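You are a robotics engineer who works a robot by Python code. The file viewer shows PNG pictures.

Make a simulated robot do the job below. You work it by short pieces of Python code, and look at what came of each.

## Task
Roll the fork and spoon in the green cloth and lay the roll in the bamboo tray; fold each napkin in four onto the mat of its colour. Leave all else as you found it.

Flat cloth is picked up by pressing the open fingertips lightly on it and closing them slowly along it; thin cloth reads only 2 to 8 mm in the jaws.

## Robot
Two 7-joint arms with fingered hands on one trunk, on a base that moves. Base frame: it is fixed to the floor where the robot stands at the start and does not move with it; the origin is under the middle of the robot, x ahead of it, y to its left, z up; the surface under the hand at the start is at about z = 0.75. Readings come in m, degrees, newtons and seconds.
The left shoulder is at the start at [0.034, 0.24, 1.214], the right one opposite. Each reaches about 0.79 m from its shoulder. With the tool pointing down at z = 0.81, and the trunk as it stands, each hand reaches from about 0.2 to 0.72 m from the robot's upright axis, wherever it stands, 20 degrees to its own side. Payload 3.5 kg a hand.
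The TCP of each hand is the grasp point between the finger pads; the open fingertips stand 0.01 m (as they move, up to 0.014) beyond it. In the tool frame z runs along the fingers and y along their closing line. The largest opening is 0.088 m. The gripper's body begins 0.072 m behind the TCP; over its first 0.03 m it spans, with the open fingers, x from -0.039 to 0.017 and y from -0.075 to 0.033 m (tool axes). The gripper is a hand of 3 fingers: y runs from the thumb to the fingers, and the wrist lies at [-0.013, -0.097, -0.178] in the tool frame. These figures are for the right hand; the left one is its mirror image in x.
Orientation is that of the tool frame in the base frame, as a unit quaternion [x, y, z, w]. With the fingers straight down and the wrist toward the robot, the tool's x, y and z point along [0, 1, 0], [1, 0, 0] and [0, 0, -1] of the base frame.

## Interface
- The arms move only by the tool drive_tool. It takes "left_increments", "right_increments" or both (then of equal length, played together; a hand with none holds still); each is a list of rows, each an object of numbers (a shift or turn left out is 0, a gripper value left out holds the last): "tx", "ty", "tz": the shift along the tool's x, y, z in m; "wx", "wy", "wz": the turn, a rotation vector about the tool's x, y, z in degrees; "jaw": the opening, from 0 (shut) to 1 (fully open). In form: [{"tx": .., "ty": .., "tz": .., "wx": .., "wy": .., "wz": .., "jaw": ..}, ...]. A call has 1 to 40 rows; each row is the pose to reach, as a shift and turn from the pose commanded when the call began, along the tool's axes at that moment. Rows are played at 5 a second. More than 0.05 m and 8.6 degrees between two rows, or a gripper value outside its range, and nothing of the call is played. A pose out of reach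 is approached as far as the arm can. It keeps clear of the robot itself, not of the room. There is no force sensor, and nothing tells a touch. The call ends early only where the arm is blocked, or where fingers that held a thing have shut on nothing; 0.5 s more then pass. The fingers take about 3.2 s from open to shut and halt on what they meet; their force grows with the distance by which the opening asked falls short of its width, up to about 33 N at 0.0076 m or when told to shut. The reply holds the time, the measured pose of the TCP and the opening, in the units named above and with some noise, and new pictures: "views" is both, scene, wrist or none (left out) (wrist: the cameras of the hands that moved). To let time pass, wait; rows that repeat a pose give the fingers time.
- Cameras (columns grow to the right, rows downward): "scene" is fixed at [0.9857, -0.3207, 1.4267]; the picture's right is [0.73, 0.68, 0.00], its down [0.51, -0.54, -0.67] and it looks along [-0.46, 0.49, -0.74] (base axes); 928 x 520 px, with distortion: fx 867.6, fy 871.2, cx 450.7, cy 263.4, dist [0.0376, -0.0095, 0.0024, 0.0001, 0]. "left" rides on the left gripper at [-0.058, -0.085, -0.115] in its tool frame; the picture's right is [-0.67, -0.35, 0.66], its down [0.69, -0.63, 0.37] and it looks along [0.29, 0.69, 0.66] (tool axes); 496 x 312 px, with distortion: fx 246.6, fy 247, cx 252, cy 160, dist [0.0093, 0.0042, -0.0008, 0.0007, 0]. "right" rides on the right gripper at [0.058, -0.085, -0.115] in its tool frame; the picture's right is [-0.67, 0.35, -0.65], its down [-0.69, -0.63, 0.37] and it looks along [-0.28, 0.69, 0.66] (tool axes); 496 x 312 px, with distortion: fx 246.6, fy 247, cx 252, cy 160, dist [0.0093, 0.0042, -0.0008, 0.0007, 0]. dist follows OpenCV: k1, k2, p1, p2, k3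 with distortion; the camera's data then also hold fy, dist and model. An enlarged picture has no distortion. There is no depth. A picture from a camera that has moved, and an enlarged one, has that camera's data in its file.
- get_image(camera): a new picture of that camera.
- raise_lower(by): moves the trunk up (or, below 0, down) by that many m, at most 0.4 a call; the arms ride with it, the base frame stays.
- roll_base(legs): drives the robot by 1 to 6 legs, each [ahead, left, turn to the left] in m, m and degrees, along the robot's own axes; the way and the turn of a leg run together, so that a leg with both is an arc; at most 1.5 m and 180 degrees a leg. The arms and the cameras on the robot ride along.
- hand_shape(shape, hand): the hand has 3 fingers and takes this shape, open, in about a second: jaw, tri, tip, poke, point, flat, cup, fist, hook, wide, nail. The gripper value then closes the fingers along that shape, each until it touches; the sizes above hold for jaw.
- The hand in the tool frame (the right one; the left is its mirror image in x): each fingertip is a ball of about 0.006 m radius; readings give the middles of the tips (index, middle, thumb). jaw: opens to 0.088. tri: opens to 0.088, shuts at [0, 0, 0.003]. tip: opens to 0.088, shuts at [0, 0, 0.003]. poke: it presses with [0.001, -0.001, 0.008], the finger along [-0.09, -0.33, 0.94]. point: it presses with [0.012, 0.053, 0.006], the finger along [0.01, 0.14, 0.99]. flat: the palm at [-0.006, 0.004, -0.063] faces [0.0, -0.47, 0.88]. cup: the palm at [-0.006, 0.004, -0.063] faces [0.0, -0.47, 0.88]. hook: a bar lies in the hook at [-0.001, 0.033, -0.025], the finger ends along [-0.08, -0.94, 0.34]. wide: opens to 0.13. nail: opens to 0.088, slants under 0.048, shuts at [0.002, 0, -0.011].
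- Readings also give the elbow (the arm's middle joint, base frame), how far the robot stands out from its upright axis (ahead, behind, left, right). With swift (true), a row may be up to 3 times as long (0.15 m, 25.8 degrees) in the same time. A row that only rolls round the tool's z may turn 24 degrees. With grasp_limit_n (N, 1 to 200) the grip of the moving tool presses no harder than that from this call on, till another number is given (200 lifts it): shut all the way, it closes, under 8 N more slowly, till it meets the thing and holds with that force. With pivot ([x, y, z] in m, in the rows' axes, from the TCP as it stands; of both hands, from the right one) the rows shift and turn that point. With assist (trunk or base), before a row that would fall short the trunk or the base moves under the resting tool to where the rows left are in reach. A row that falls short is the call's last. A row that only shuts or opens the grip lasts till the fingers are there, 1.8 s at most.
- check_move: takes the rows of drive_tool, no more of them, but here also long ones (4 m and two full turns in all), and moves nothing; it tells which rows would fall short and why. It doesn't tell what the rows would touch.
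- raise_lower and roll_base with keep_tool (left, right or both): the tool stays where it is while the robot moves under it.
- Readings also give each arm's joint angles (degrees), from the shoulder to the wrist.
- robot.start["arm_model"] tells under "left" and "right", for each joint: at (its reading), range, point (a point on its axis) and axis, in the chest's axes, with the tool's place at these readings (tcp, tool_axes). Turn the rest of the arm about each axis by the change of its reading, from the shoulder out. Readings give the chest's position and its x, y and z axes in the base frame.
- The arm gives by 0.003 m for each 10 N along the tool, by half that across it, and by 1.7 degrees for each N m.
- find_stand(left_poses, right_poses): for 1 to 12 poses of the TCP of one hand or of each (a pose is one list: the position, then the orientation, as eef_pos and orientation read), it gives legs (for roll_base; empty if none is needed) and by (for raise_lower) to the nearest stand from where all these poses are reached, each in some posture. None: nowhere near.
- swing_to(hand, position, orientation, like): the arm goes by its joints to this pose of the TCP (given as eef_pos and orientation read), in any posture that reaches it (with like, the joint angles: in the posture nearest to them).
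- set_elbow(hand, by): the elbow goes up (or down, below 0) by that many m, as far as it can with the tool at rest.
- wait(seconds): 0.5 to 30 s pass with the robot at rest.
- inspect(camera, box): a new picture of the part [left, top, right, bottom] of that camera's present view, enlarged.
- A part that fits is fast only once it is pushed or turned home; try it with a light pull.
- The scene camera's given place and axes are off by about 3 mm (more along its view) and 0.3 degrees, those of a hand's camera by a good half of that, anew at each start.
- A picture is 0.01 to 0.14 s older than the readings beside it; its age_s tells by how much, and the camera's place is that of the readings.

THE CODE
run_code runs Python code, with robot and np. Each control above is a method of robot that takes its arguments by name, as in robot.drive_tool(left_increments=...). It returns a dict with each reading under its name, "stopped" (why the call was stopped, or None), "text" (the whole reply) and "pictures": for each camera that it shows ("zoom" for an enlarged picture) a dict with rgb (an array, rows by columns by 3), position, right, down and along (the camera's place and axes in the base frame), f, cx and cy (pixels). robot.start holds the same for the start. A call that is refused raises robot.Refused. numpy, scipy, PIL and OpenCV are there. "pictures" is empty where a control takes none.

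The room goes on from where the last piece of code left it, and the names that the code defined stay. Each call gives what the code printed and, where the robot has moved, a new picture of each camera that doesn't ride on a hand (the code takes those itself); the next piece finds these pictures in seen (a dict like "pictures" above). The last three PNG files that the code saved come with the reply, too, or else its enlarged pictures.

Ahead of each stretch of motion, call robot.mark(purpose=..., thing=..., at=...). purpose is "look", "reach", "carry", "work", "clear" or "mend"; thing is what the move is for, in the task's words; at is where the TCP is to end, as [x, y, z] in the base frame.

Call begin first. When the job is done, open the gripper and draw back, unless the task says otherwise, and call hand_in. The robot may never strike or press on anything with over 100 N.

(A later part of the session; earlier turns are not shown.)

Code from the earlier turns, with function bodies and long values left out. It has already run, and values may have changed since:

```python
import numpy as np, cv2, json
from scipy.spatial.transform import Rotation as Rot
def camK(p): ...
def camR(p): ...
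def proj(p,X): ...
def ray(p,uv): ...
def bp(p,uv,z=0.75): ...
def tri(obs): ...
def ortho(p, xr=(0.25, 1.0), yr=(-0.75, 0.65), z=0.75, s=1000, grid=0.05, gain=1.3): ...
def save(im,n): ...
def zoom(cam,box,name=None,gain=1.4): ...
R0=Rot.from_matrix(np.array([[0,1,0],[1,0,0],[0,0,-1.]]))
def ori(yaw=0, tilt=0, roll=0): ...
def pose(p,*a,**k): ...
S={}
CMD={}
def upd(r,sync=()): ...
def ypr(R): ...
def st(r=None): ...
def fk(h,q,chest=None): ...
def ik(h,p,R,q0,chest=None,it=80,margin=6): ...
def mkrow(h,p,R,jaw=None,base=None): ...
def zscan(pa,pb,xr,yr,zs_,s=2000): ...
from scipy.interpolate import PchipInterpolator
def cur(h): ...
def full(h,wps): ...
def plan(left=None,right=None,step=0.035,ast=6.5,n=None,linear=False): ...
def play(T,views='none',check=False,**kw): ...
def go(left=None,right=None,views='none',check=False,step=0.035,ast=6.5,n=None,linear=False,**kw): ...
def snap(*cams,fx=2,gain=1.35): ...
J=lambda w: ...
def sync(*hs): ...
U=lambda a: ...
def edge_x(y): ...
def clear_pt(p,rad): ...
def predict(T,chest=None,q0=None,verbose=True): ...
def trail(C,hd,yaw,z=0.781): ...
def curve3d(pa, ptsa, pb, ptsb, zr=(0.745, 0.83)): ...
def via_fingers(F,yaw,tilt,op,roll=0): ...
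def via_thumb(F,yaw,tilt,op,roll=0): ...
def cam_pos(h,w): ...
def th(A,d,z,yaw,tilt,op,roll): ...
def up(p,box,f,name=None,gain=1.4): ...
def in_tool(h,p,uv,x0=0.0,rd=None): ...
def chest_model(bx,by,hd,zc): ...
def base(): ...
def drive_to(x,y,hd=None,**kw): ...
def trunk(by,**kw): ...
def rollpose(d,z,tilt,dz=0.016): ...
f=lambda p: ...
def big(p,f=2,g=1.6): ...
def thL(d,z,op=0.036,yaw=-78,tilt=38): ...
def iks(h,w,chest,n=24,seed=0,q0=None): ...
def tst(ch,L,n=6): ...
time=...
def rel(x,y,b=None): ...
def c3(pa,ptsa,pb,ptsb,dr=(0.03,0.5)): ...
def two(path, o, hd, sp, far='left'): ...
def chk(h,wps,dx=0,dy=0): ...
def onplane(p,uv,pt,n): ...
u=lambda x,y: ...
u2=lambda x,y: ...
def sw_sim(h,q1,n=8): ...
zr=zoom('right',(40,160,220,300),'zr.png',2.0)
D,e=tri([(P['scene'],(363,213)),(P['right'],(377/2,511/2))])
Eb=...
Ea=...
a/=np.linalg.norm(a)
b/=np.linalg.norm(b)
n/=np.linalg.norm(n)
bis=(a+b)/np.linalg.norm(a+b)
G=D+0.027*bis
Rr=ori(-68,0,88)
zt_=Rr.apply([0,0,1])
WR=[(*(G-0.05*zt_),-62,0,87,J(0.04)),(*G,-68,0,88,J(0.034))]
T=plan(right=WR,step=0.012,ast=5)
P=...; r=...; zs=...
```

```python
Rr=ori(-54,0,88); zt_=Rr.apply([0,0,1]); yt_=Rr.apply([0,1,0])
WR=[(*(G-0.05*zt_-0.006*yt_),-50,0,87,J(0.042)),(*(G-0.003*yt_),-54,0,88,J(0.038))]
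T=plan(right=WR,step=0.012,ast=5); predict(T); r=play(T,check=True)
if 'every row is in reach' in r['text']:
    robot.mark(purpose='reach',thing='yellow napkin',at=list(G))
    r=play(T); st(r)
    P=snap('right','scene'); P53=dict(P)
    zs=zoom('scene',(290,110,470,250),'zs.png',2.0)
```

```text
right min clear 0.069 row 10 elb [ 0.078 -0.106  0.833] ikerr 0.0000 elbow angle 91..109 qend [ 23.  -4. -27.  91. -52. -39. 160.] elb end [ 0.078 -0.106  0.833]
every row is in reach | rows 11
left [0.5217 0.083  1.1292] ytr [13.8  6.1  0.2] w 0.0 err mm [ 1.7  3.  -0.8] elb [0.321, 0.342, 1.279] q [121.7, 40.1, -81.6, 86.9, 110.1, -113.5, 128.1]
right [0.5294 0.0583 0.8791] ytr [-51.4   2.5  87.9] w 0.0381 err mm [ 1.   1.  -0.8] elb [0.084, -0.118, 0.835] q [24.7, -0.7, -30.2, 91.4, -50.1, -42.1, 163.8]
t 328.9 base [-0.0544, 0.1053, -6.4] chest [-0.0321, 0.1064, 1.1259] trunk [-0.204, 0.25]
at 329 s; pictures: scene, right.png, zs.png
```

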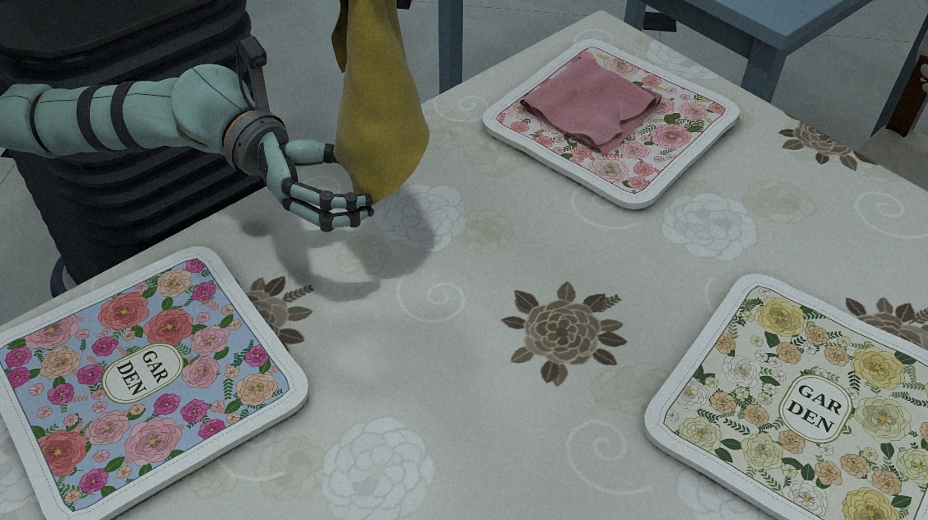

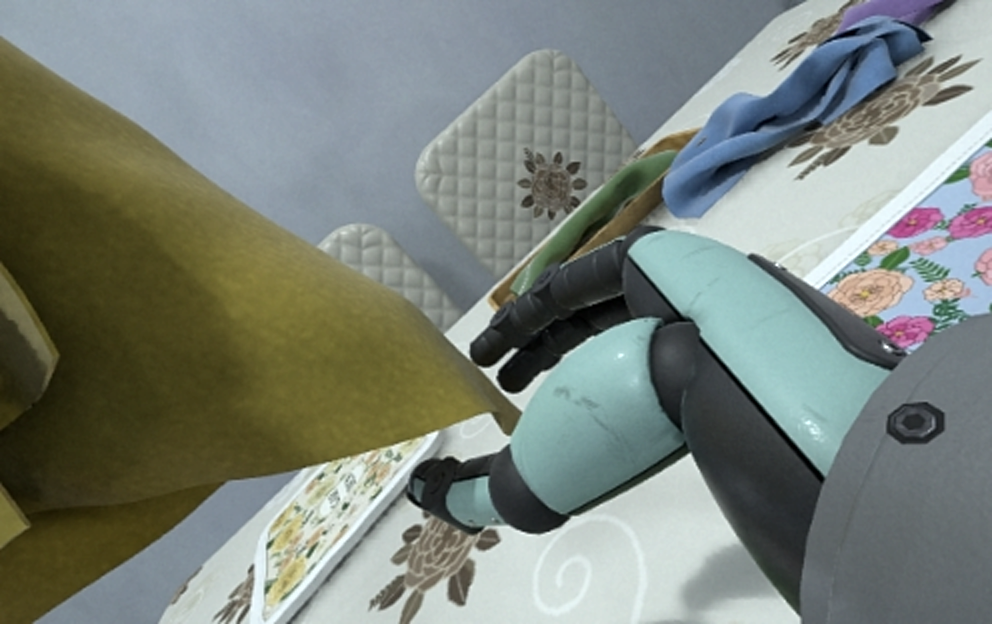

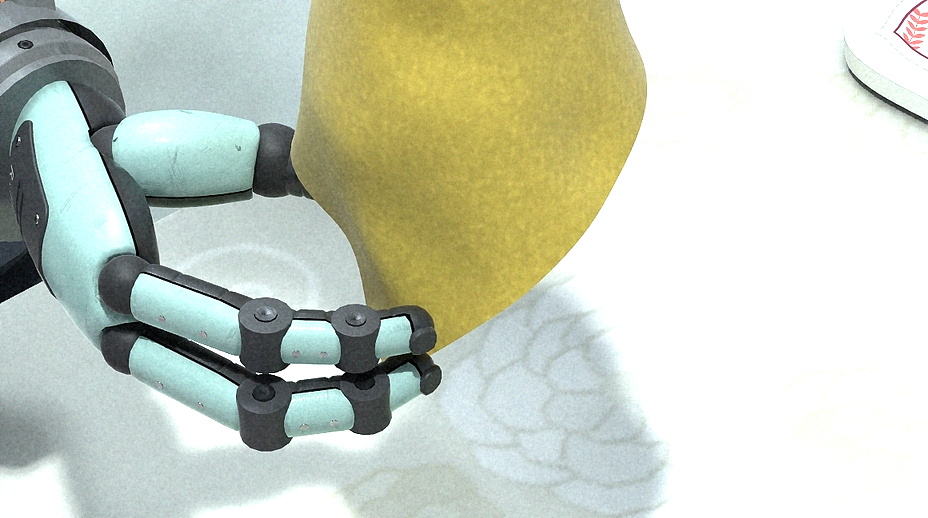

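```python
from scipy.spatial.transform import Slerp, RotationSpline
def eul(R):
    a=(R*R0.inv()).as_euler('ZXY',degrees=True); return np.array([a[0],-a[2],a[1]])
def qplan(left=None,right=None,step=0.025,ast=6.0,n=None):
    W={h:full(h,w) for h,w in(('left',left),('right',right)) if w}; m=len(next(iter(W.values())))-1; ns=[]
    for i in range(m):
        k=1
        for w in W.values():
            d=np.linalg.norm(w[i+1,:3]-w[i,:3]); a=np.degrees((ori(*w[i,3:6]).inv()*ori(*w[i+1,3:6])).magnitude())
            k=max(k,int(np.ceil(d/step-1e-6)),int(np.ceil(a/ast-1e-6)))
        ns.append(max(k,n[i]) if n else k)
    kn=np.r_[0,np.cumsum(ns)]; tt=np.arange(1,kn[-1]+1); T={}
    for h,w in W.items():
        f=PchipInterpolator(kn,w)(tt) if m>1 else np.stack([np.interp(tt,kn,w[:,j]) for j in range(7)],1)
        Rs=Slerp(kn,Rot.concatenate([ori(*x[3:6]) for x in w]))(tt)
        f[:,3:6]=[eul(R) for R in Rs]; T[h]=f
    return T
w0=cur('right')
r=go(right=[(*w0[:6],J(0.012)),(*w0[:6],0),(*w0[:6],0)],n=[5,3,2],grasp_limit_n=15); st(r)
P=snap('right','scene'); P54=dict(P)
zs=zoom('scene',(290,110,470,250),'zs.png',2.0)
WR=[(0.55,0.0,0.95,-20,35,55,0),(0.55,-0.03,1.07,22,52,5,0),(0.53,-0.03,1.11,40,30,-35,0)]
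WL=[(0.50,0.14,1.115,5,8,0,0),(0.48,0.185,1.04,-15,12,10,0),(0.47,0.145,0.96,-35,12,22,0)]
T=qplan(left=WL,right=WR,step=0.02); predict(T); r=play(T,check=True)
print(np.linalg.norm(T['left'][:,:3]-T['right'][:,:3],axis=1).round(3))
print(np.array([ori(*w[3:6]).apply([0,0,1]) for w in T['right'][::4]]).round(2))
print(min(np.linalg.norm(cam_pos('left',a)-cam_pos('right',b)) for a,b in zip(T['left'],T['right'])))
```

```text
left [0.5216 0.083  1.1292] ytr [13.8  6.1  0.2] w 0.0 err mm [ 1.6  3.  -0.8] elb [0.321, 0.342, 1.279] q [121.7, 40.1, -81.6, 86.9, 110.1, -113.5, 128.1]
right [0.5294 0.0584 0.879 ] ytr [-51.4   2.5  87.9] w 0.0058 err mm [ 1.   1.1 -0.9] elb [0.084, -0.118, 0.835] q [24.7, -0.7, -30.2, 91.4, -50.1, -42.1, 163.8]
t 332.4 base [-0.0544, 0.1053, -6.4] chest [-0.0321, 0.1064, 1.1259] trunk [-0.204, 0.25]
left min clear 0.302 row 24 elb [0.324 0.466 1.156] ikerr 0.0003 elbow angle 91..127 qend [ 92.  57. -80. 125.  61. -87.  87.] elb end [0.324 0.466 1.156]
right min clear 0.086 row 0 elb [ 0.094 -0.13   0.837] ikerr 0.0000 elbow angle 95..114 qend [ 94.  65. -68. 114.  55. -49.  40.] elb end [ 0.214 -0.346  1.186]
every row is in reach | rows 25
[0.242 0.235 0.231 0.228 0.225 0.222 0.218 0.215 0.213 0.212 0.212 0.213
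 0.216 0.219 0.222 0.225 0.228 0.23  0.232 0.233 0.234 0.235 0.236 0.237
 0.238]
[[ 0.81  0.58 -0.11]
 [ 0.78  0.48 -0.4 ]
 [ 0.74  0.43 -0.51]
 [ 0.72  0.4  -0.57]
 [ 0.71  0.34 -0.61]
 [ 0.7   0.15 -0.7 ]
 [ 0.7  -0.06 -0.71]]
0.16292866659362207
at 334 s; pictures: scene, right.png, zs.png
```

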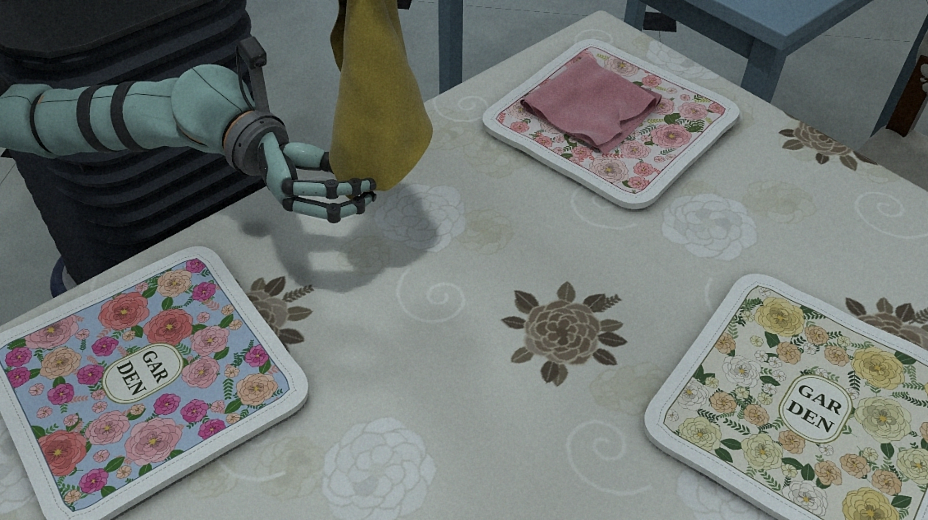

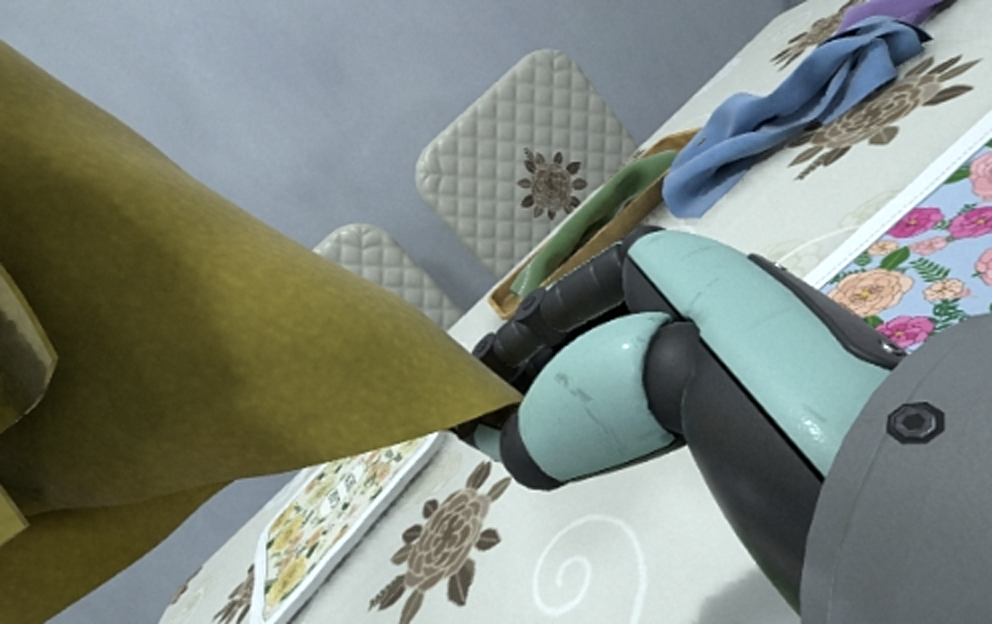

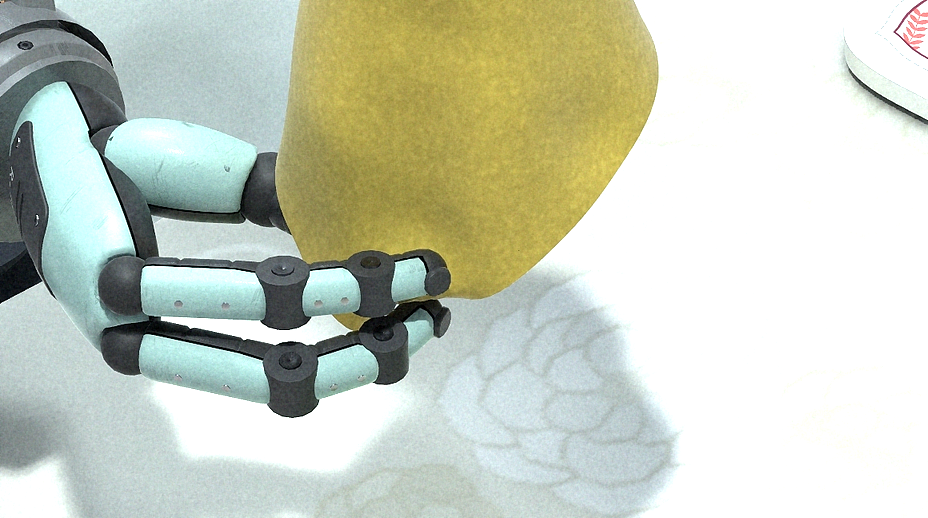

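```python
WR=[(0.555,0.0,0.95,-20,35,55,0),(0.565,-0.025,1.07,22,52,5,0),(0.56,-0.025,1.11,40,30,-35,0),(0.56,-0.025,1.115,46,18,-48,0),(0.56,-0.025,1.115,50,10,-55,0)]
WL=[(0.51,0.14,1.115,5,8,0,0),(0.50,0.185,1.04,-15,12,10,0),(0.50,0.14,0.96,-38,12,24,0),(0.475,0.135,0.96,-62,8,38,J(0.045)),(0.425,0.095,0.93,-108,0,62,J(0.045))]
T=qplan(left=WL,right=WR,step=0.02,n=[1,1,1,9,1]); predict(T); r=play(T,check=True)
print(np.linalg.norm(T['left'][:,:3]-T['right'][:,:3],axis=1).round(3))
if 'every row is in reach' in r['text']:
    robot.mark(purpose='work',thing='yellow napkin',at=list(WR[-1][:3]))
    r=play(T); st(r); time.sleep(3)
    P=snap('right','left','scene'); P55=dict(P)
```

```text
left min clear 0.223 row 41 elb [0.302 0.504 1.121] ikerr 0.0003 elbow angle 90..131 qend [ 82.  63. -89. 131.   7. -39.  27.] elb end [0.302 0.504 1.121]
right min clear 0.086 row 0 elb [ 0.094 -0.13   0.837] ikerr 0.0001 elbow angle 95..110 qend [108.  56. -80. 106.  59. -65.  33.] elb end [ 0.245 -0.294  1.227]
every row is in reach | rows 42
[0.242 0.235 0.23  0.227 0.224 0.221 0.217 0.213 0.211 0.209 0.209 0.209
 0.211 0.214 0.217 0.219 0.222 0.223 0.223 0.223 0.224 0.226 0.228 0.23
 0.231 0.231 0.232 0.232 0.233 0.234 0.235 0.237 0.238 0.238 0.239 0.24
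 0.242 0.244 0.247 0.25  0.254 0.259]
left [0.4266 0.0974 0.9294] ytr [-107.8    0.3   62.2] w 0.0433 err mm [ 1.6  2.4 -0.6] elb [0.297, 0.508, 1.119] q [80.9, 63.5, -88.4, 131.0, 6.7, -38.4, 26.2]
right [ 0.5618 -0.0237  1.1145] ytr [ 50.   10.  -54.9] w 0.0002 err mm [ 1.8  1.3 -0.5] elb [0.241, -0.291, 1.234] q [109.6, 56.1, -82.3, 106.2, 59.2, -64.1, 33.8]
t 344.1 base [-0.0544, 0.1053, -6.4] chest [-0.0316, 0.1065, 1.1253] trunk [-0.204, 0.25]
at 347 s; pictures: scene, right.png, left.png
```

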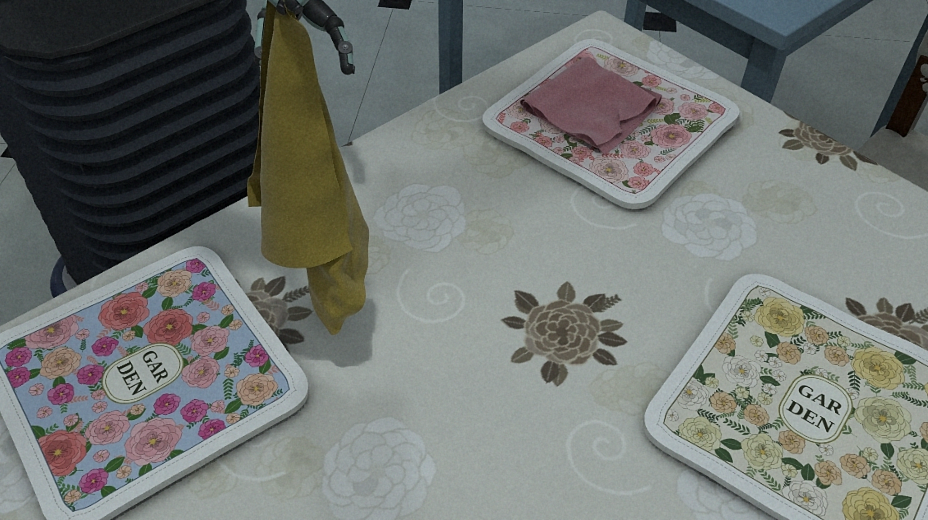

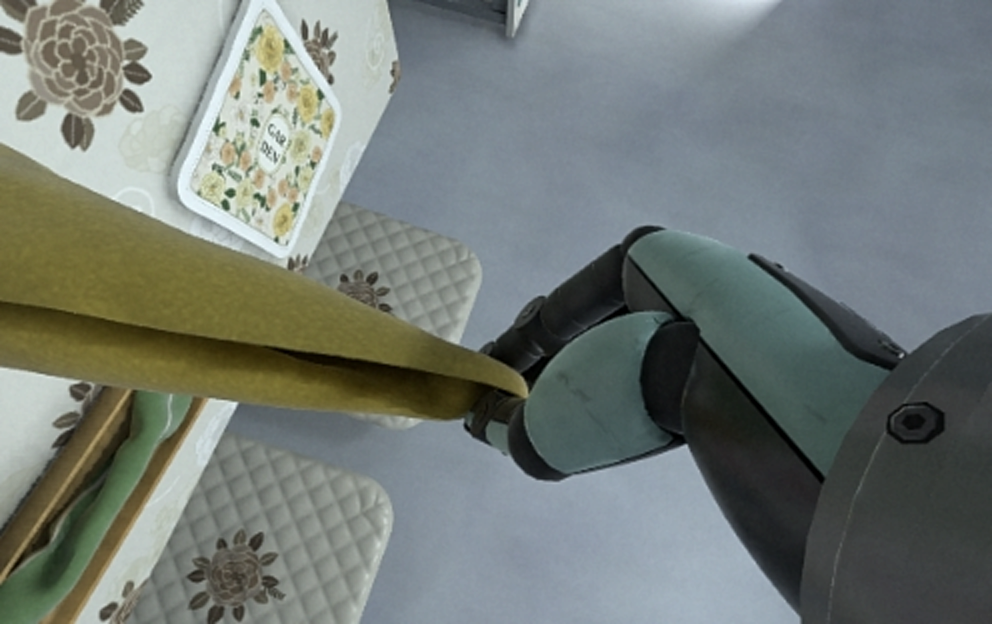

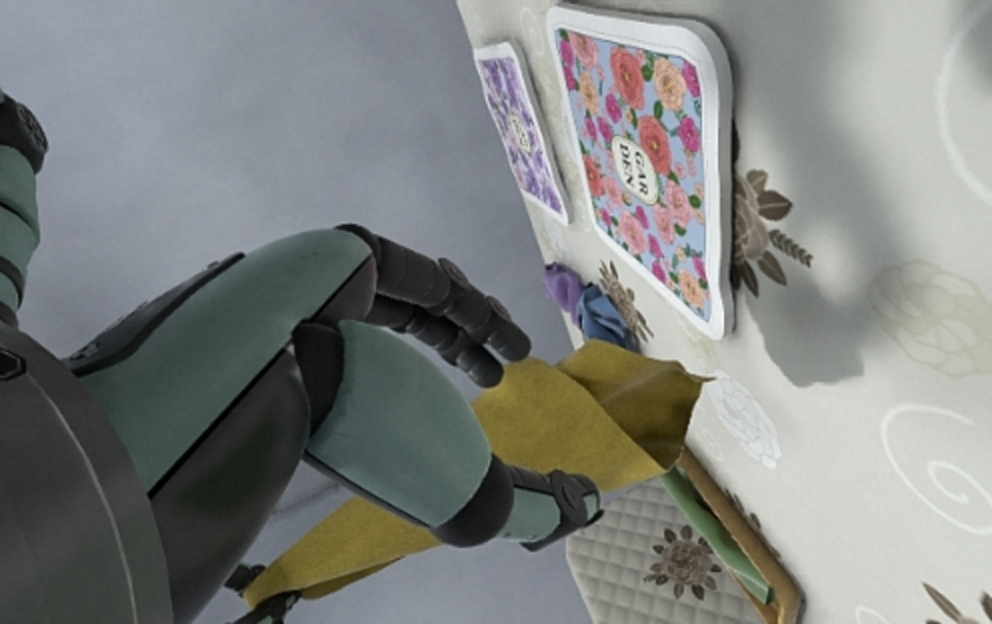

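```python
zs=zoom('scene',(200,110,400,345),'zs.png',2.2)
zl=zoom('left',(220,150,370,260),'zl.png',2.0)
zt=zoom('left',(95,230,230,312),'zt.png',2.0)
for z in (0.88,0.90,0.92,0.94):
    X=bp(P['scene'],(249,206),z); print(z,X.round(3),proj(zl,X).round(0),np.linalg.norm(X-CMD['right'][0]).round(3))
```

```text
0.88 [ 0.47  -0.036  0.88 ] [206.   1.] 0.252
0.9 [ 0.489 -0.046  0.9  ] [171.  47.] 0.227
0.92 [ 0.508 -0.056  0.92 ] [139.  88.] 0.204
0.94 [ 0.526 -0.067  0.94 ] [111. 125.] 0.183
at 347 s; pictures: zs.png, zl.png, zt.png
```

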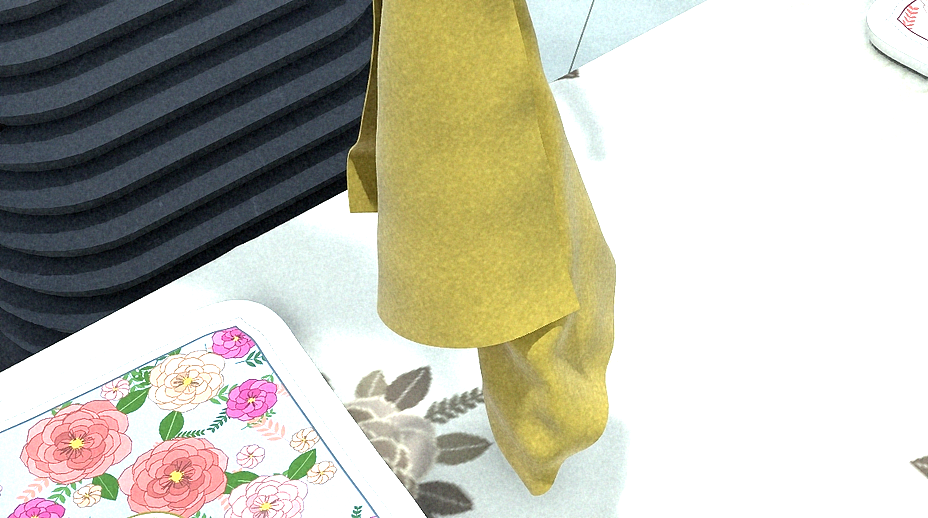

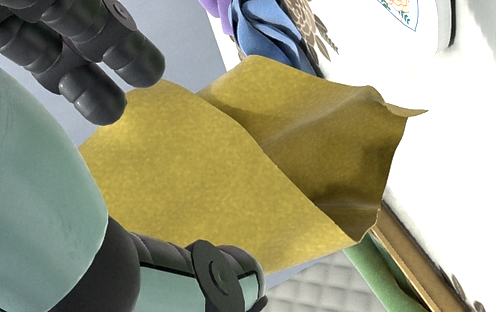

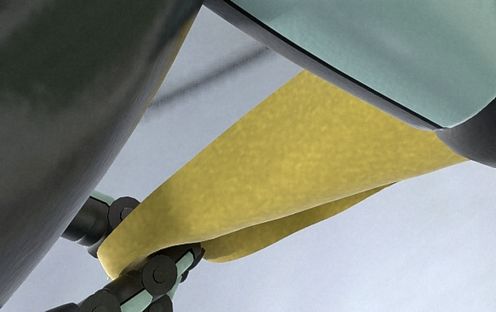

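```python
pl=[(130,92),(145,84),(162,80),(180,85),(200,95),(245,128),(300,185),(360,241)]
c3(zs,[(350,212),(364,212),(378,212)],zl,pl,dr=(0.5,1.0))
print(tri([(zs,(538,495)),(zl,(427,110))]))
print(tri([(zs,(612,365)),(zl,(360,241))]),tri([(zs,(615,265)),(zl,(360,241))]))
print(tri([(zs,(607,425)),(zl,(378,222))]))
```

```text
[350 212] [ 0.5071 -0.0566  0.9197] 0.1
[364 212] [ 0.5035 -0.0488  0.9118] 0.2
[378 212] [ 0.5029 -0.0426  0.9069] 0.1
(array([ 0.5804, -0.0401,  0.7941]), [7.394769782110147, 6.347760973166024])
(array([ 0.5964, -0.0043,  0.859 ]), [12.952583262247863, 11.84095922030895]) (array([0.5629, 0.0263, 0.8683]), [6.294994026688467, 6.841171774511187])
(array([ 0.607 , -0.0182,  0.8431]), [13.40980030491951, 11.574847150316096])
at 347 s; pictures: none, as the robot has not moved
```

```python
WR=[(0.535,0.02,1.115,-6,10,-52,0)]
WL=[(0.395,0.03,0.955,-72,0,62,J(0.04))]
T=qplan(left=WL,right=WR,step=0.012,ast=3.5); predict(T); r=play(T,check=True)
T2=qplan(left=WL+[(0.48,0.06,0.925,-64,0,62)],right=WR*2,step=0.012,ast=3.5); predict(T2); r=play(T2,check=True)
```

```text
left min clear 0.211 row 16 elb [0.336 0.338 1.026] ikerr 0.0000 elbow angle 126..134 qend [  76.   25.  -75.  126.   44. -122.   56.] elb end [0.336 0.338 1.026]
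right min clear 0.411 row 0 elb [ 0.249 -0.284  1.235] ikerr 0.0000 elbow angle 72..106 qend [ 124.   21.  -94.   72.  103. -127.   92.] elb end [ 0.282 -0.099  1.26 ]
every row is in reach | rows 17
left min clear 0.214 row 17 elb [0.338 0.336 1.029] ikerr 0.0003 elbow angle 113..134 qend [  79.   32.  -79.  113.   37. -106.   55.] elb end [0.342 0.364 1.048]
right min clear 0.411 row 0 elb [ 0.249 -0.283  1.235] ikerr 0.0000 elbow angle 72..106 qend [ 124.   20.  -94.   72.  103. -127.   92.] elb end [ 0.282 -0.098  1.26 ]
every row is in reach | rows 25
at 347 s; pictures: scene
```

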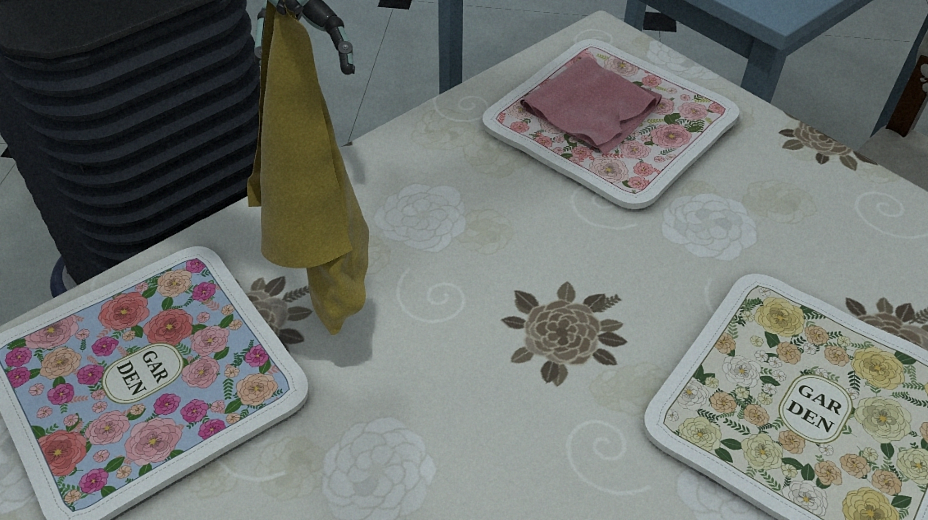

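```python
WR=[(0.54,0.02,1.115,-14,10,-52,0)]
WL=[(0.405,0.035,0.955,-74,0,62,J(0.04))]
T=qplan(left=WL,right=WR,step=0.012,ast=3.5); predict(T); r=play(T,check=True)
if 'every row is in reach' in r['text']:
    robot.mark(purpose='reach',thing='yellow napkin',at=list(WL[-1][:3]))
    r=play(T); st(r); time.sleep(3)
    P=snap('right','left','scene'); P56=dict(P)
    zs=zoom('scene',(230,50,430,290),'zs.png',2.2)
```

```text
left min clear 0.225 row 0 elb [0.306 0.5   1.116] ikerr 0.0000 elbow angle 126..133 qend [  78.   29.  -76.  126.   42. -116.   54.] elb end [0.341 0.353 1.041]
right min clear 0.411 row 0 elb [ 0.249 -0.284  1.235] ikerr 0.0000 elbow angle 60..106 qend [ 124.   15.  -95.   60.  108. -132.   94.] elb end [ 0.281 -0.07   1.249]
every row is in reach | rows 19
left [0.4068 0.0365 0.9538] ytr [-73.6   0.3  62. ] w 0.041 err mm [ 1.8  1.5 -1.2] elb [0.3381, 0.354, 1.041] q [78.0, 29.2, -76.0, 126.4, 41.6, -115.4, 53.8]
right [0.5419 0.0217 1.1141] ytr [-13.9  10.2 -52. ] w 0.0 err mm [ 1.9  1.7 -0.9] elb [0.278, -0.069, 1.25] q [124.2, 14.5, -95.1, 60.0, 107.7, -131.4, 94.1]
t 352.0 base [-0.0544, 0.1053, -6.4] chest [-0.0317, 0.1068, 1.1262] trunk [-0.204, 0.25]
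at 352 s; pictures: scene, right.png, left.png, zs.png
```

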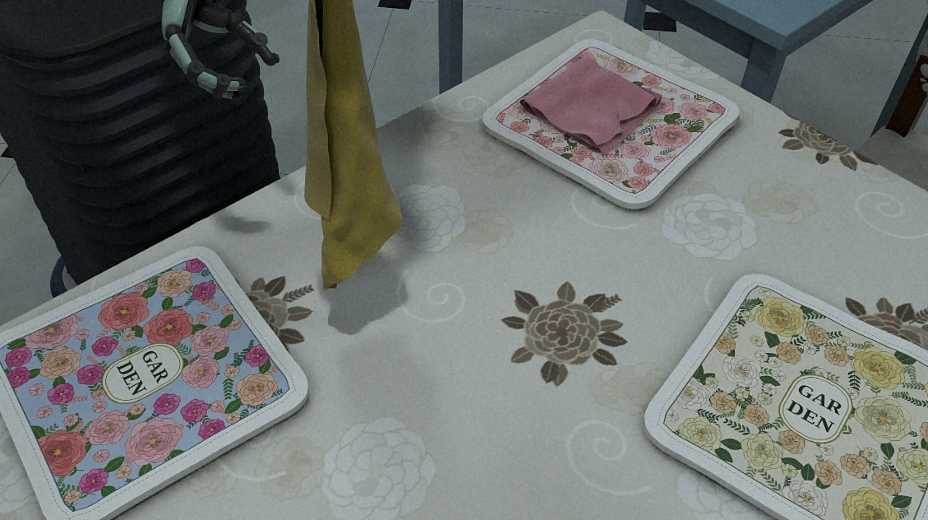

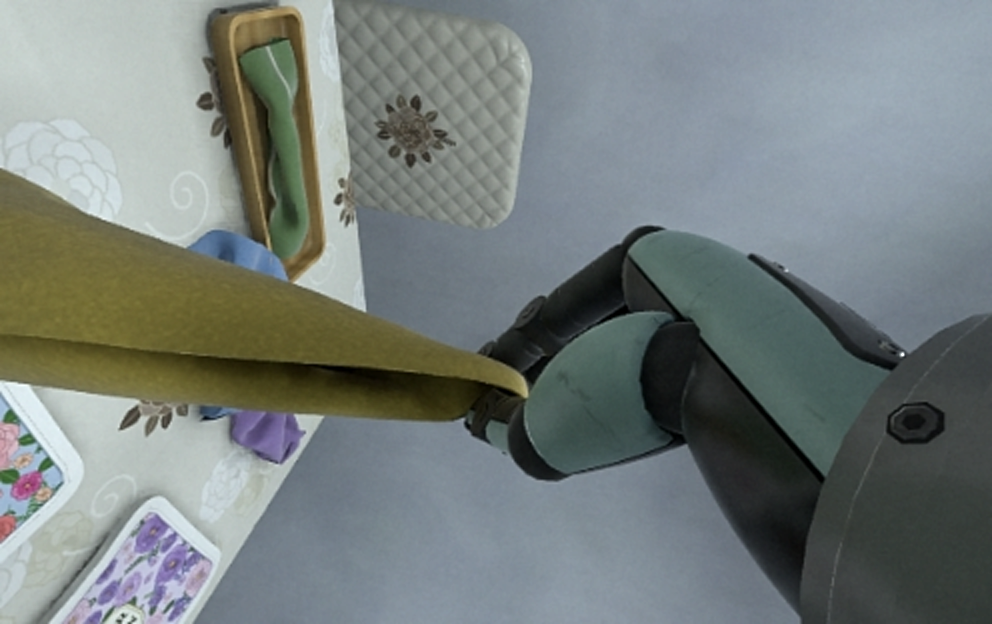

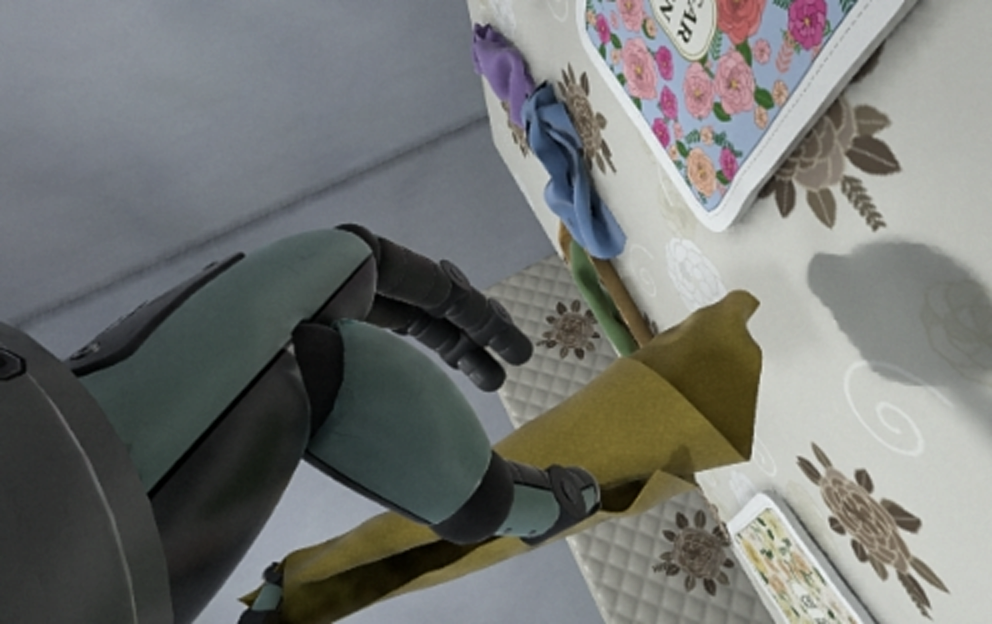

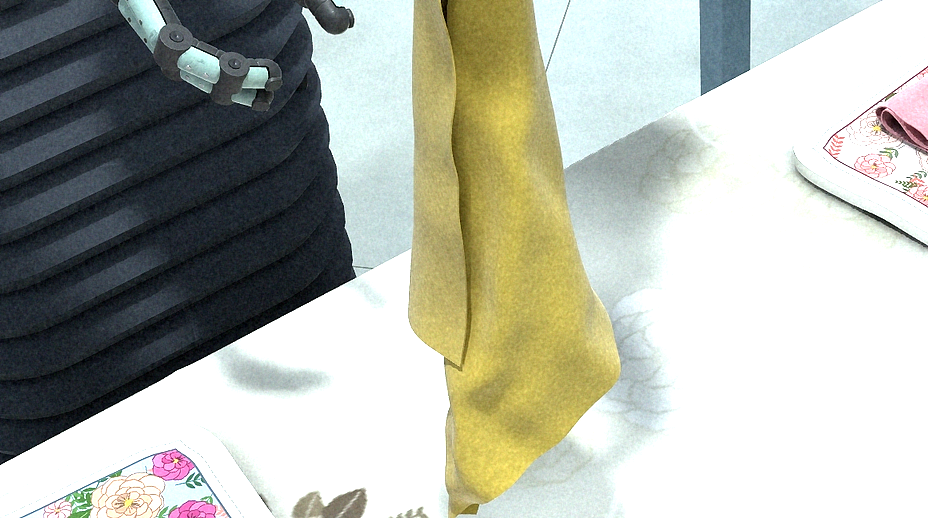

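```python
zl=zoom('left',(270,190,400,290),'zl.png',2.2)
Xp=np.array([0.488,0.056,0.92]); print(proj(zl,Xp),proj(P['left'],Xp)*2,proj(P['scene'],Xp),proj(P['right'],Xp)*2)
```

```text
[194.7811 136.2279] [635.5196 467.4319] [334.5518 132.179 ] [nan nan]
at 352 s; pictures: zl.png
```

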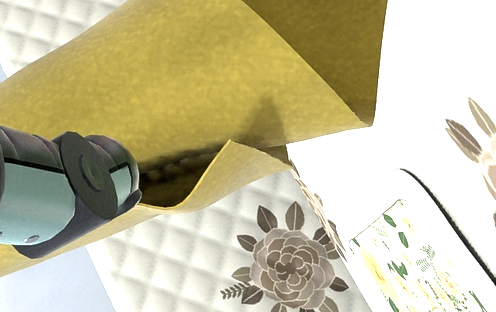

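```python
v=ray(zl,(230,140))[0]; c=np.array(zl['position']); C0=c+v*((Xp-c)@v); print(C0,c,v)
zlA=zl
Rl=ori(-64,0,65); zt_=Rl.apply([0,0,1]); G=C0+np.array([0.016,0.008,0.006])
WL=[(*(G-0.055*zt_),-64,0,65,J(0.036))]
T=qplan(left=WL,step=0.012,ast=3.5); predict(T); r=play(T,check=True)
if 'every row is in reach' in r['text']:
    r=play(T); st(r)
    P=snap('left','scene'); P57=dict(P)
    zl=zoom('left',(250,170,380,270),'zl.png',2.2)
```

```text
[0.487  0.0611 0.9121] [0.2594 0.0832 0.956 ] [ 0.9775 -0.0948 -0.1884]
left min clear 0.221 row 4 elb [0.34  0.346 1.036] ikerr 0.0003 elbow angle 115..124 qend [  78.   28.  -77.  115.   39. -116.   56.] elb end [0.34  0.346 1.036]
every row is in reach | rows 5
left [0.4601 0.049  0.9406] ytr [-63.7   0.2  65.1] w 0.0363 err mm [ 1.9  1.7 -0.8] elb [0.337, 0.348, 1.037] q [77.8, 27.8, -76.5, 115.4, 38.8, -116.0, 55.6]
right [0.5413 0.0217 1.1141] ytr [-13.9  10.2 -52. ] w 0.0 err mm [ 1.3  1.7 -0.9] elb [0.277, -0.069, 1.251] q [124.4, 14.6, -95.1, 60.3, 107.9, -131.6, 94.4]
t 353.5 base [-0.0544, 0.1053, -6.4] chest [-0.0313, 0.1067, 1.1256] trunk [-0.204, 0.25]
at 354 s; pictures: scene, left.png, zl.png
```

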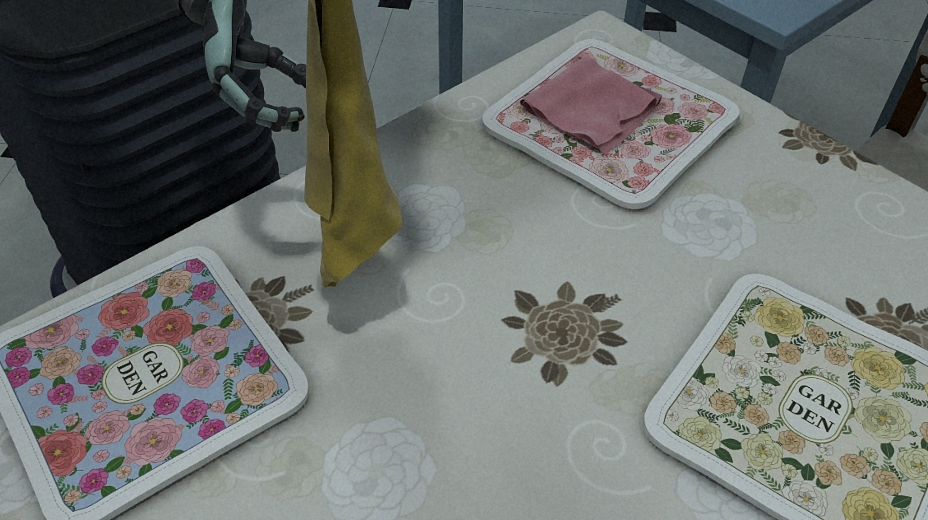

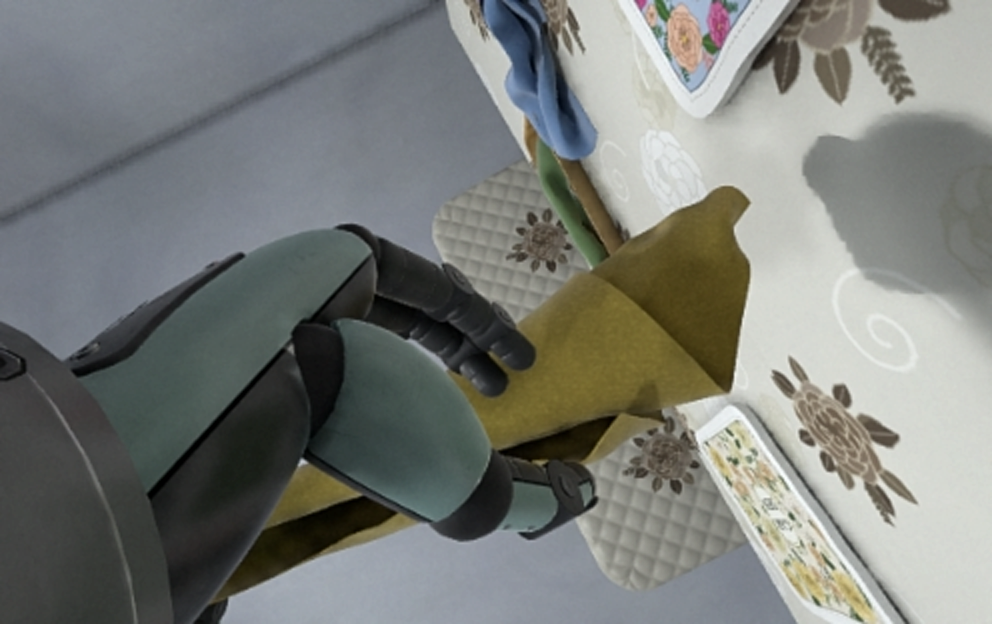

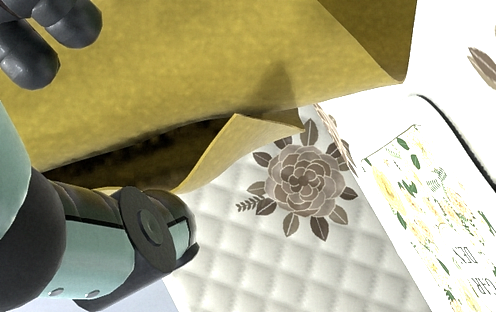

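```python
print(zlA['position'],zl['position'])
print('corner',tri([(zlA,(230,140)),(zl,(236,114))]))
print('bend',tri([(zlA,(290,168)),(zl,(304,131))]))
print('kink',tri([(zlA,(180,208)),(zl,(178,192))]))
print('fold',tri([(zlA,(373,124)),(zl,(404,83))]))
print('fold2',tri([(zlA,(373,124)),(zl,(404,83)),(P56['scene'],(401,226))]))
print('a corner',tri([(P56['left'],(628/2,355/2)),(P57['left'],(590/2,270/2)),(P56['scene'],(307,203))]))
print('tip',tri([(P56['left'],(757/2,300/2)),(P57['left'],(749/2,202/2))]))
```

```text
[0.2594 0.0832 0.956 ] [0.3066 0.0692 0.9359]
corner (array([0.486 , 0.0617, 0.9118]), [2.600336185592193, 3.0885164428582357])
bend (array([0.5278, 0.0727, 0.8921]), [0.8249466744640468, 0.9394179735379999])
kink (array([0.5012, 0.0705, 0.9313]), [3.2971170306468407, 3.8050719608942694])
fold (array([0.5005, 0.0734, 0.871 ]), [1.0852213496739023, 1.3092602549500716])
fold2 (array([0.5626, 0.0697, 0.8479]), [5.2340175036699526, 17.622381477394576, 7.570229078854028])
a corner (array([ 0.5126, -0.0002,  0.8884]), [1.1576111362302077, 1.3688612388034258, 2.4804327742706755])
tip (array([0.4741, 0.0179, 0.8355]), [1.1514028406994568, 1.486590485813397])
at 354 s; pictures: none, as the robot has not moved
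```

```python
G=np.array([0.508,0.070,0.919]); Rl=ori(-68,0,65); zt_=Rl.apply([0,0,1])
WL=[(*(G-0.03*zt_),-67,0,65,J(0.036)),(*G,-68,0,65,J(0.03))]
T=qplan(left=WL,step=0.012,ast=3.5); r=play(T,check=True)
if 'every row is in reach' in r['text']:
    r=play(T); st(r)
    P=snap('left','scene'); P58=dict(P)
    zl=zoom('left',(220,150,350,260),'zl.png',2.2)
```

```text
every row is in reach | rows 6
left [0.51   0.0714 0.9182] ytr [-67.2   0.6  65. ] w 0.029 err mm [ 2.   1.4 -0.8] elb [0.34, 0.383, 1.063] q [80.4, 35.8, -82.5, 110.6, 29.3, -94.0, 50.2]
right [0.5413 0.022  1.1141] ytr [-13.9  10.2 -52. ] w 0.0001 err mm [ 1.3  2.  -0.9] elb [0.277, -0.069, 1.251] q [124.2, 14.5, -95.1, 60.3, 107.8, -131.5, 94.4]
t 355.2 base [-0.0544, 0.1053, -6.4] chest [-0.0316, 0.107, 1.1268] trunk [-0.204, 0.25]
at 356 s; pictures: scene, left.png, zl.png
```

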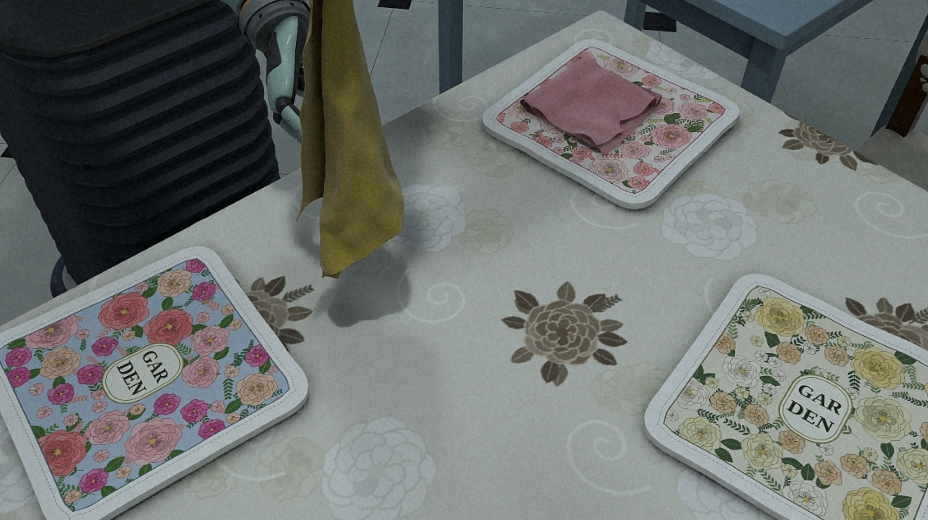

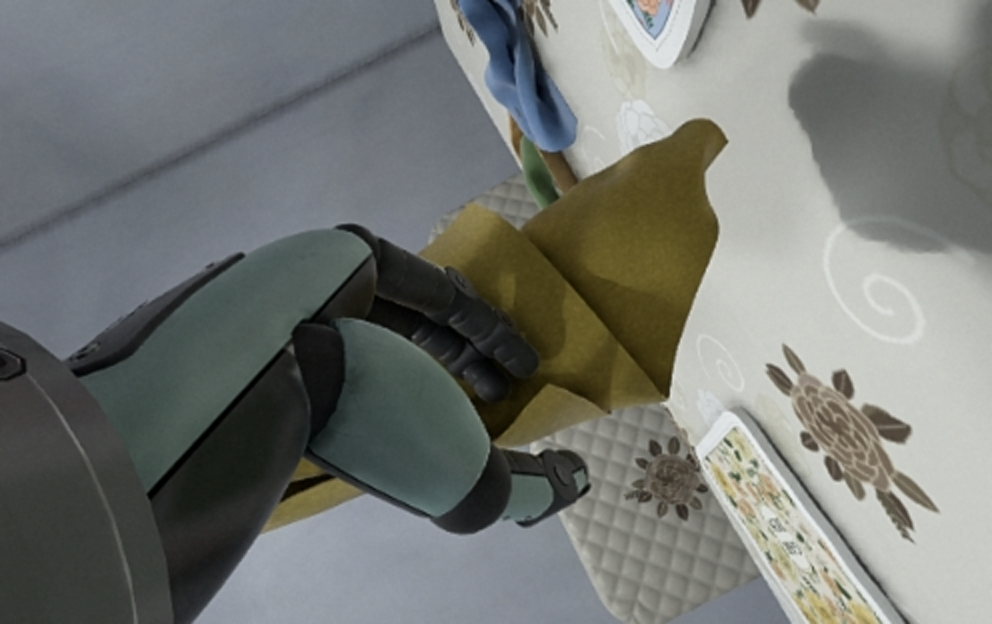

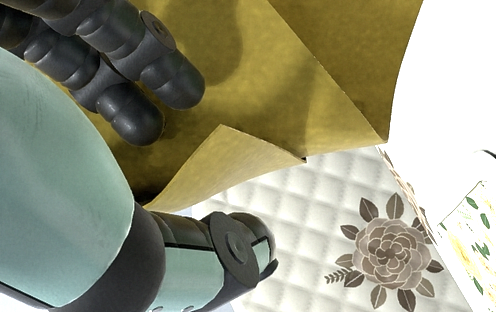

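```python
print(proj(zl,np.array([0.4865,0.0616,0.912])),proj(zl,np.array([0.528,0.0727,0.892])))
v=ray(zl,(221,125))[0]; c=np.array(zl['position']); Rl=Rot.from_quat(S['left_orientation'])
for d in (0.11,0.12,0.13,0.14,0.15,0.16,0.17):
    X=c+v*d; print(d,X.round(4),Rl.inv().apply(X-np.array(S['left_eef_pos'])).round(4),np.linalg.norm(X-np.array(S['right_eef_pos'])).round(4))
print(np.linalg.norm(np.array([0.4865,0.0616,0.912])-np.array(S['right_eef_pos'])))
print(tri([(zl,(221,125)),(zlA,(230,140))]))
```

```text
[176.6684  77.0482] [292.579  123.9051]
0.11 [0.4656 0.0783 0.9097] [-0.0239 -0.0233 -0.0313] 0.2251
0.12 [0.4754 0.0762 0.9093] [-0.0207 -0.0176 -0.0237] 0.2218
0.13 [0.4852 0.0741 0.909 ] [-0.0176 -0.0119 -0.016 ] 0.219
0.14 [0.4949 0.072  0.9086] [-0.0145 -0.0063 -0.0084] 0.2165
0.15 [0.5047 0.0698 0.9082] [-0.0114 -0.0006 -0.0008] 0.2145
0.16 [0.5145 0.0677 0.9078] [-0.0083  0.005   0.0069] 0.213
0.17 [0.5242 0.0656 0.9075] [-0.0051  0.0107  0.0145] 0.2119
0.21310938505847185
(array([0.5396, 0.0591, 0.9045]), [14.842337851237183, 11.796542210368214])
at 356 s; pictures: none, as the robot has not moved
```

```python
WL=[(0.478,0.068,0.93,-72,0,65,J(0.03)),(0.462,0.105,0.935,-100,0,65,J(0.03))]
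T=qplan(left=WL,step=0.012,ast=4.5); r=play(T,check=True)
if 'every row is in reach' in r['text']:
    robot.mark(purpose='mend',thing='yellow napkin',at=list(WL[-1][:3]))
    r=play(T); st(r); time.sleep(3.5)
    P=snap('left','scene'); P59=dict(P)
    zl=zoom('left',(220,100,400,270),'zl.png',2.2)
```

```text
every row is in reach | rows 10
left [0.4632 0.1069 0.9335] ytr [-99.9   0.2  64.8] w 0.03 err mm [ 1.2  1.9 -1.5] elb [0.3051, 0.497, 1.124] q [83.4, 61.4, -90.6, 127.3, 5.1, -46.3, 34.5]
right [0.5411 0.0225 1.1142] ytr [-14.1  10.3 -52.2] w 0.0001 err mm [ 1.1  2.5 -0.8] elb [0.278, -0.069, 1.251] q [124.3, 14.7, -95.1, 60.4, 107.9, -131.5, 94.4]
t 358.7 base [-0.0544, 0.1053, -6.4] chest [-0.0316, 0.1078, 1.1258] trunk [-0.204, 0.25]
at 360 s; pictures: scene, left.png, zl.png
```

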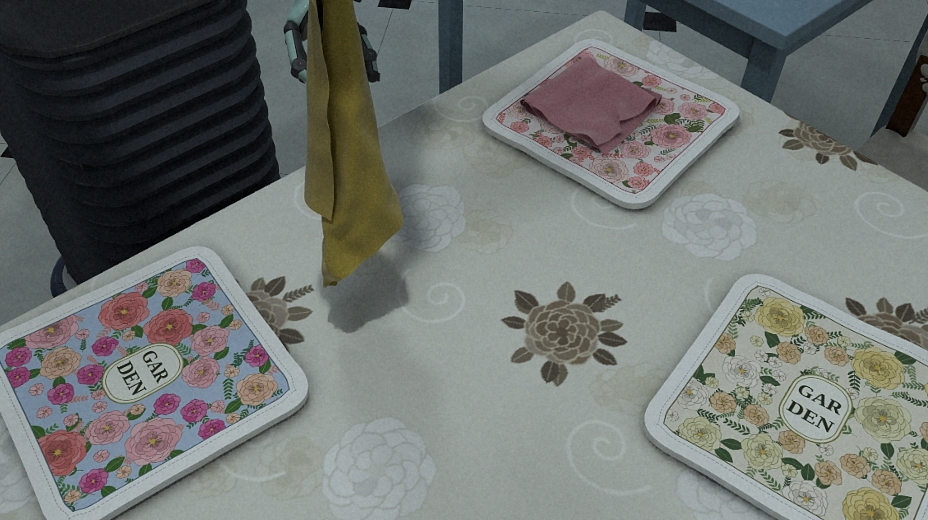

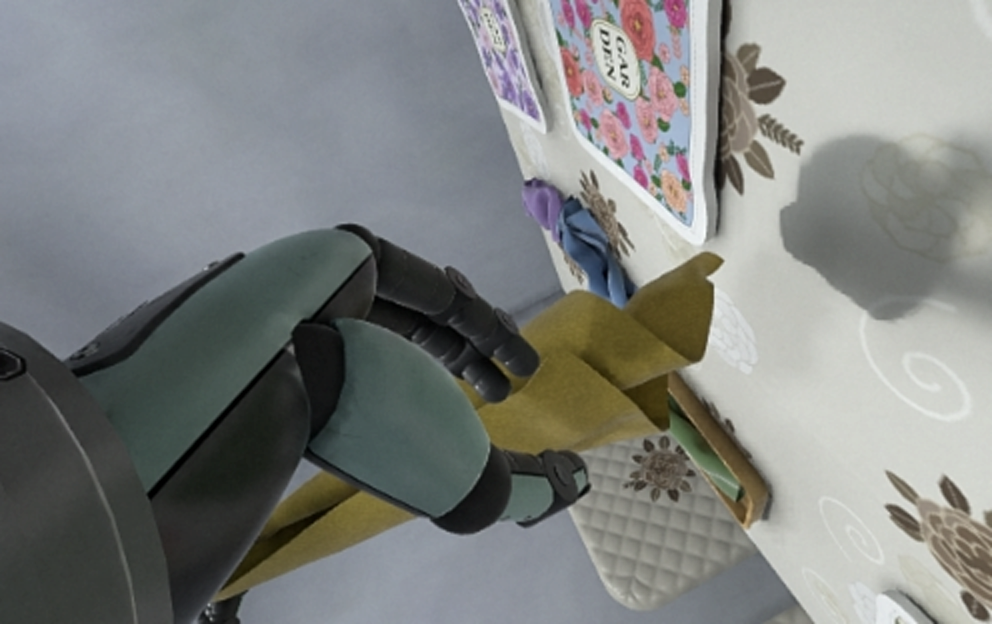

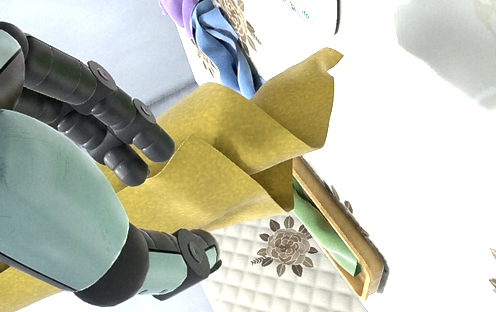

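```python
zlB=zl
print('corner',tri([(zlA,(230,140)),(zlB,(194,135))]))
print('bend',tri([(zlA,(290,168)),(zlB,(287,211))]))
print('F2',tri([(zlA,(373,124)),(zlB,(322,148))]))
print('a-fold',tri([(P56['left'],(628/2,355/2)),(zlB,(208,83))]))
print('tip',tri([(P56['left'],(757/2,300/2)),(zlB,(343,55))]))
print('bottom edge'); c3(zlB,[(215,148),(245,172),(270,196)],zlA,[(230,140),(260,151),(290,168)],dr=(0.1,0.35))
print('lit edge'); c3(zlB,[(230,88),(260,108),(290,128)],P56['left'],np.array([(628,355),(660,375),(700,412),(750,458)])/2,dr=(0.1,0.35))
print('b edge'); c3(zlB,[(180,147),(168,163),(152,175)],zlA,[(230,140),(205,177),(180,208),(140,205)],dr=(0.1,0.35));
```

```text
corner (array([0.489 , 0.0609, 0.9112]), [1.9303586843263858, 1.1876578945782759])
bend (array([0.5571, 0.0714, 0.8841]), [3.3578643662805012, 2.24966701772952])
F2 (array([0.5246, 0.0725, 0.8604]), [7.885293063713592, 5.12516569651833])
a-fold (array([0.5125, 0.0007, 0.8862]), [2.875362584833901, 5.197011439923961])
tip (array([ 0.5479, -0.0059,  0.7925]), [0.6682746863899862, 1.224948244673191])
bottom edge
[215 148] [0.4974 0.0658 0.9049] 0.2
[245 172] [0.5156 0.0707 0.8967] 0.1
[270 196] [0.5382 0.0722 0.8894] 1.4
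lit edge
[230  88] [0.4899 0.0417 0.8829] 0.0
[260 108] [0.4967 0.057  0.8765] 0.1
[290 128] [0.5033 0.0709 0.8704] 0.0
b edge
[180 147] [0.4882 0.0644 0.919 ] 0.4
[168 163] [0.4898 0.0682 0.9271] 0.5
[152 175] [0.4911 0.0689 0.9357] 0.1
at 360 s; pictures: none, as the robot has not moved
```

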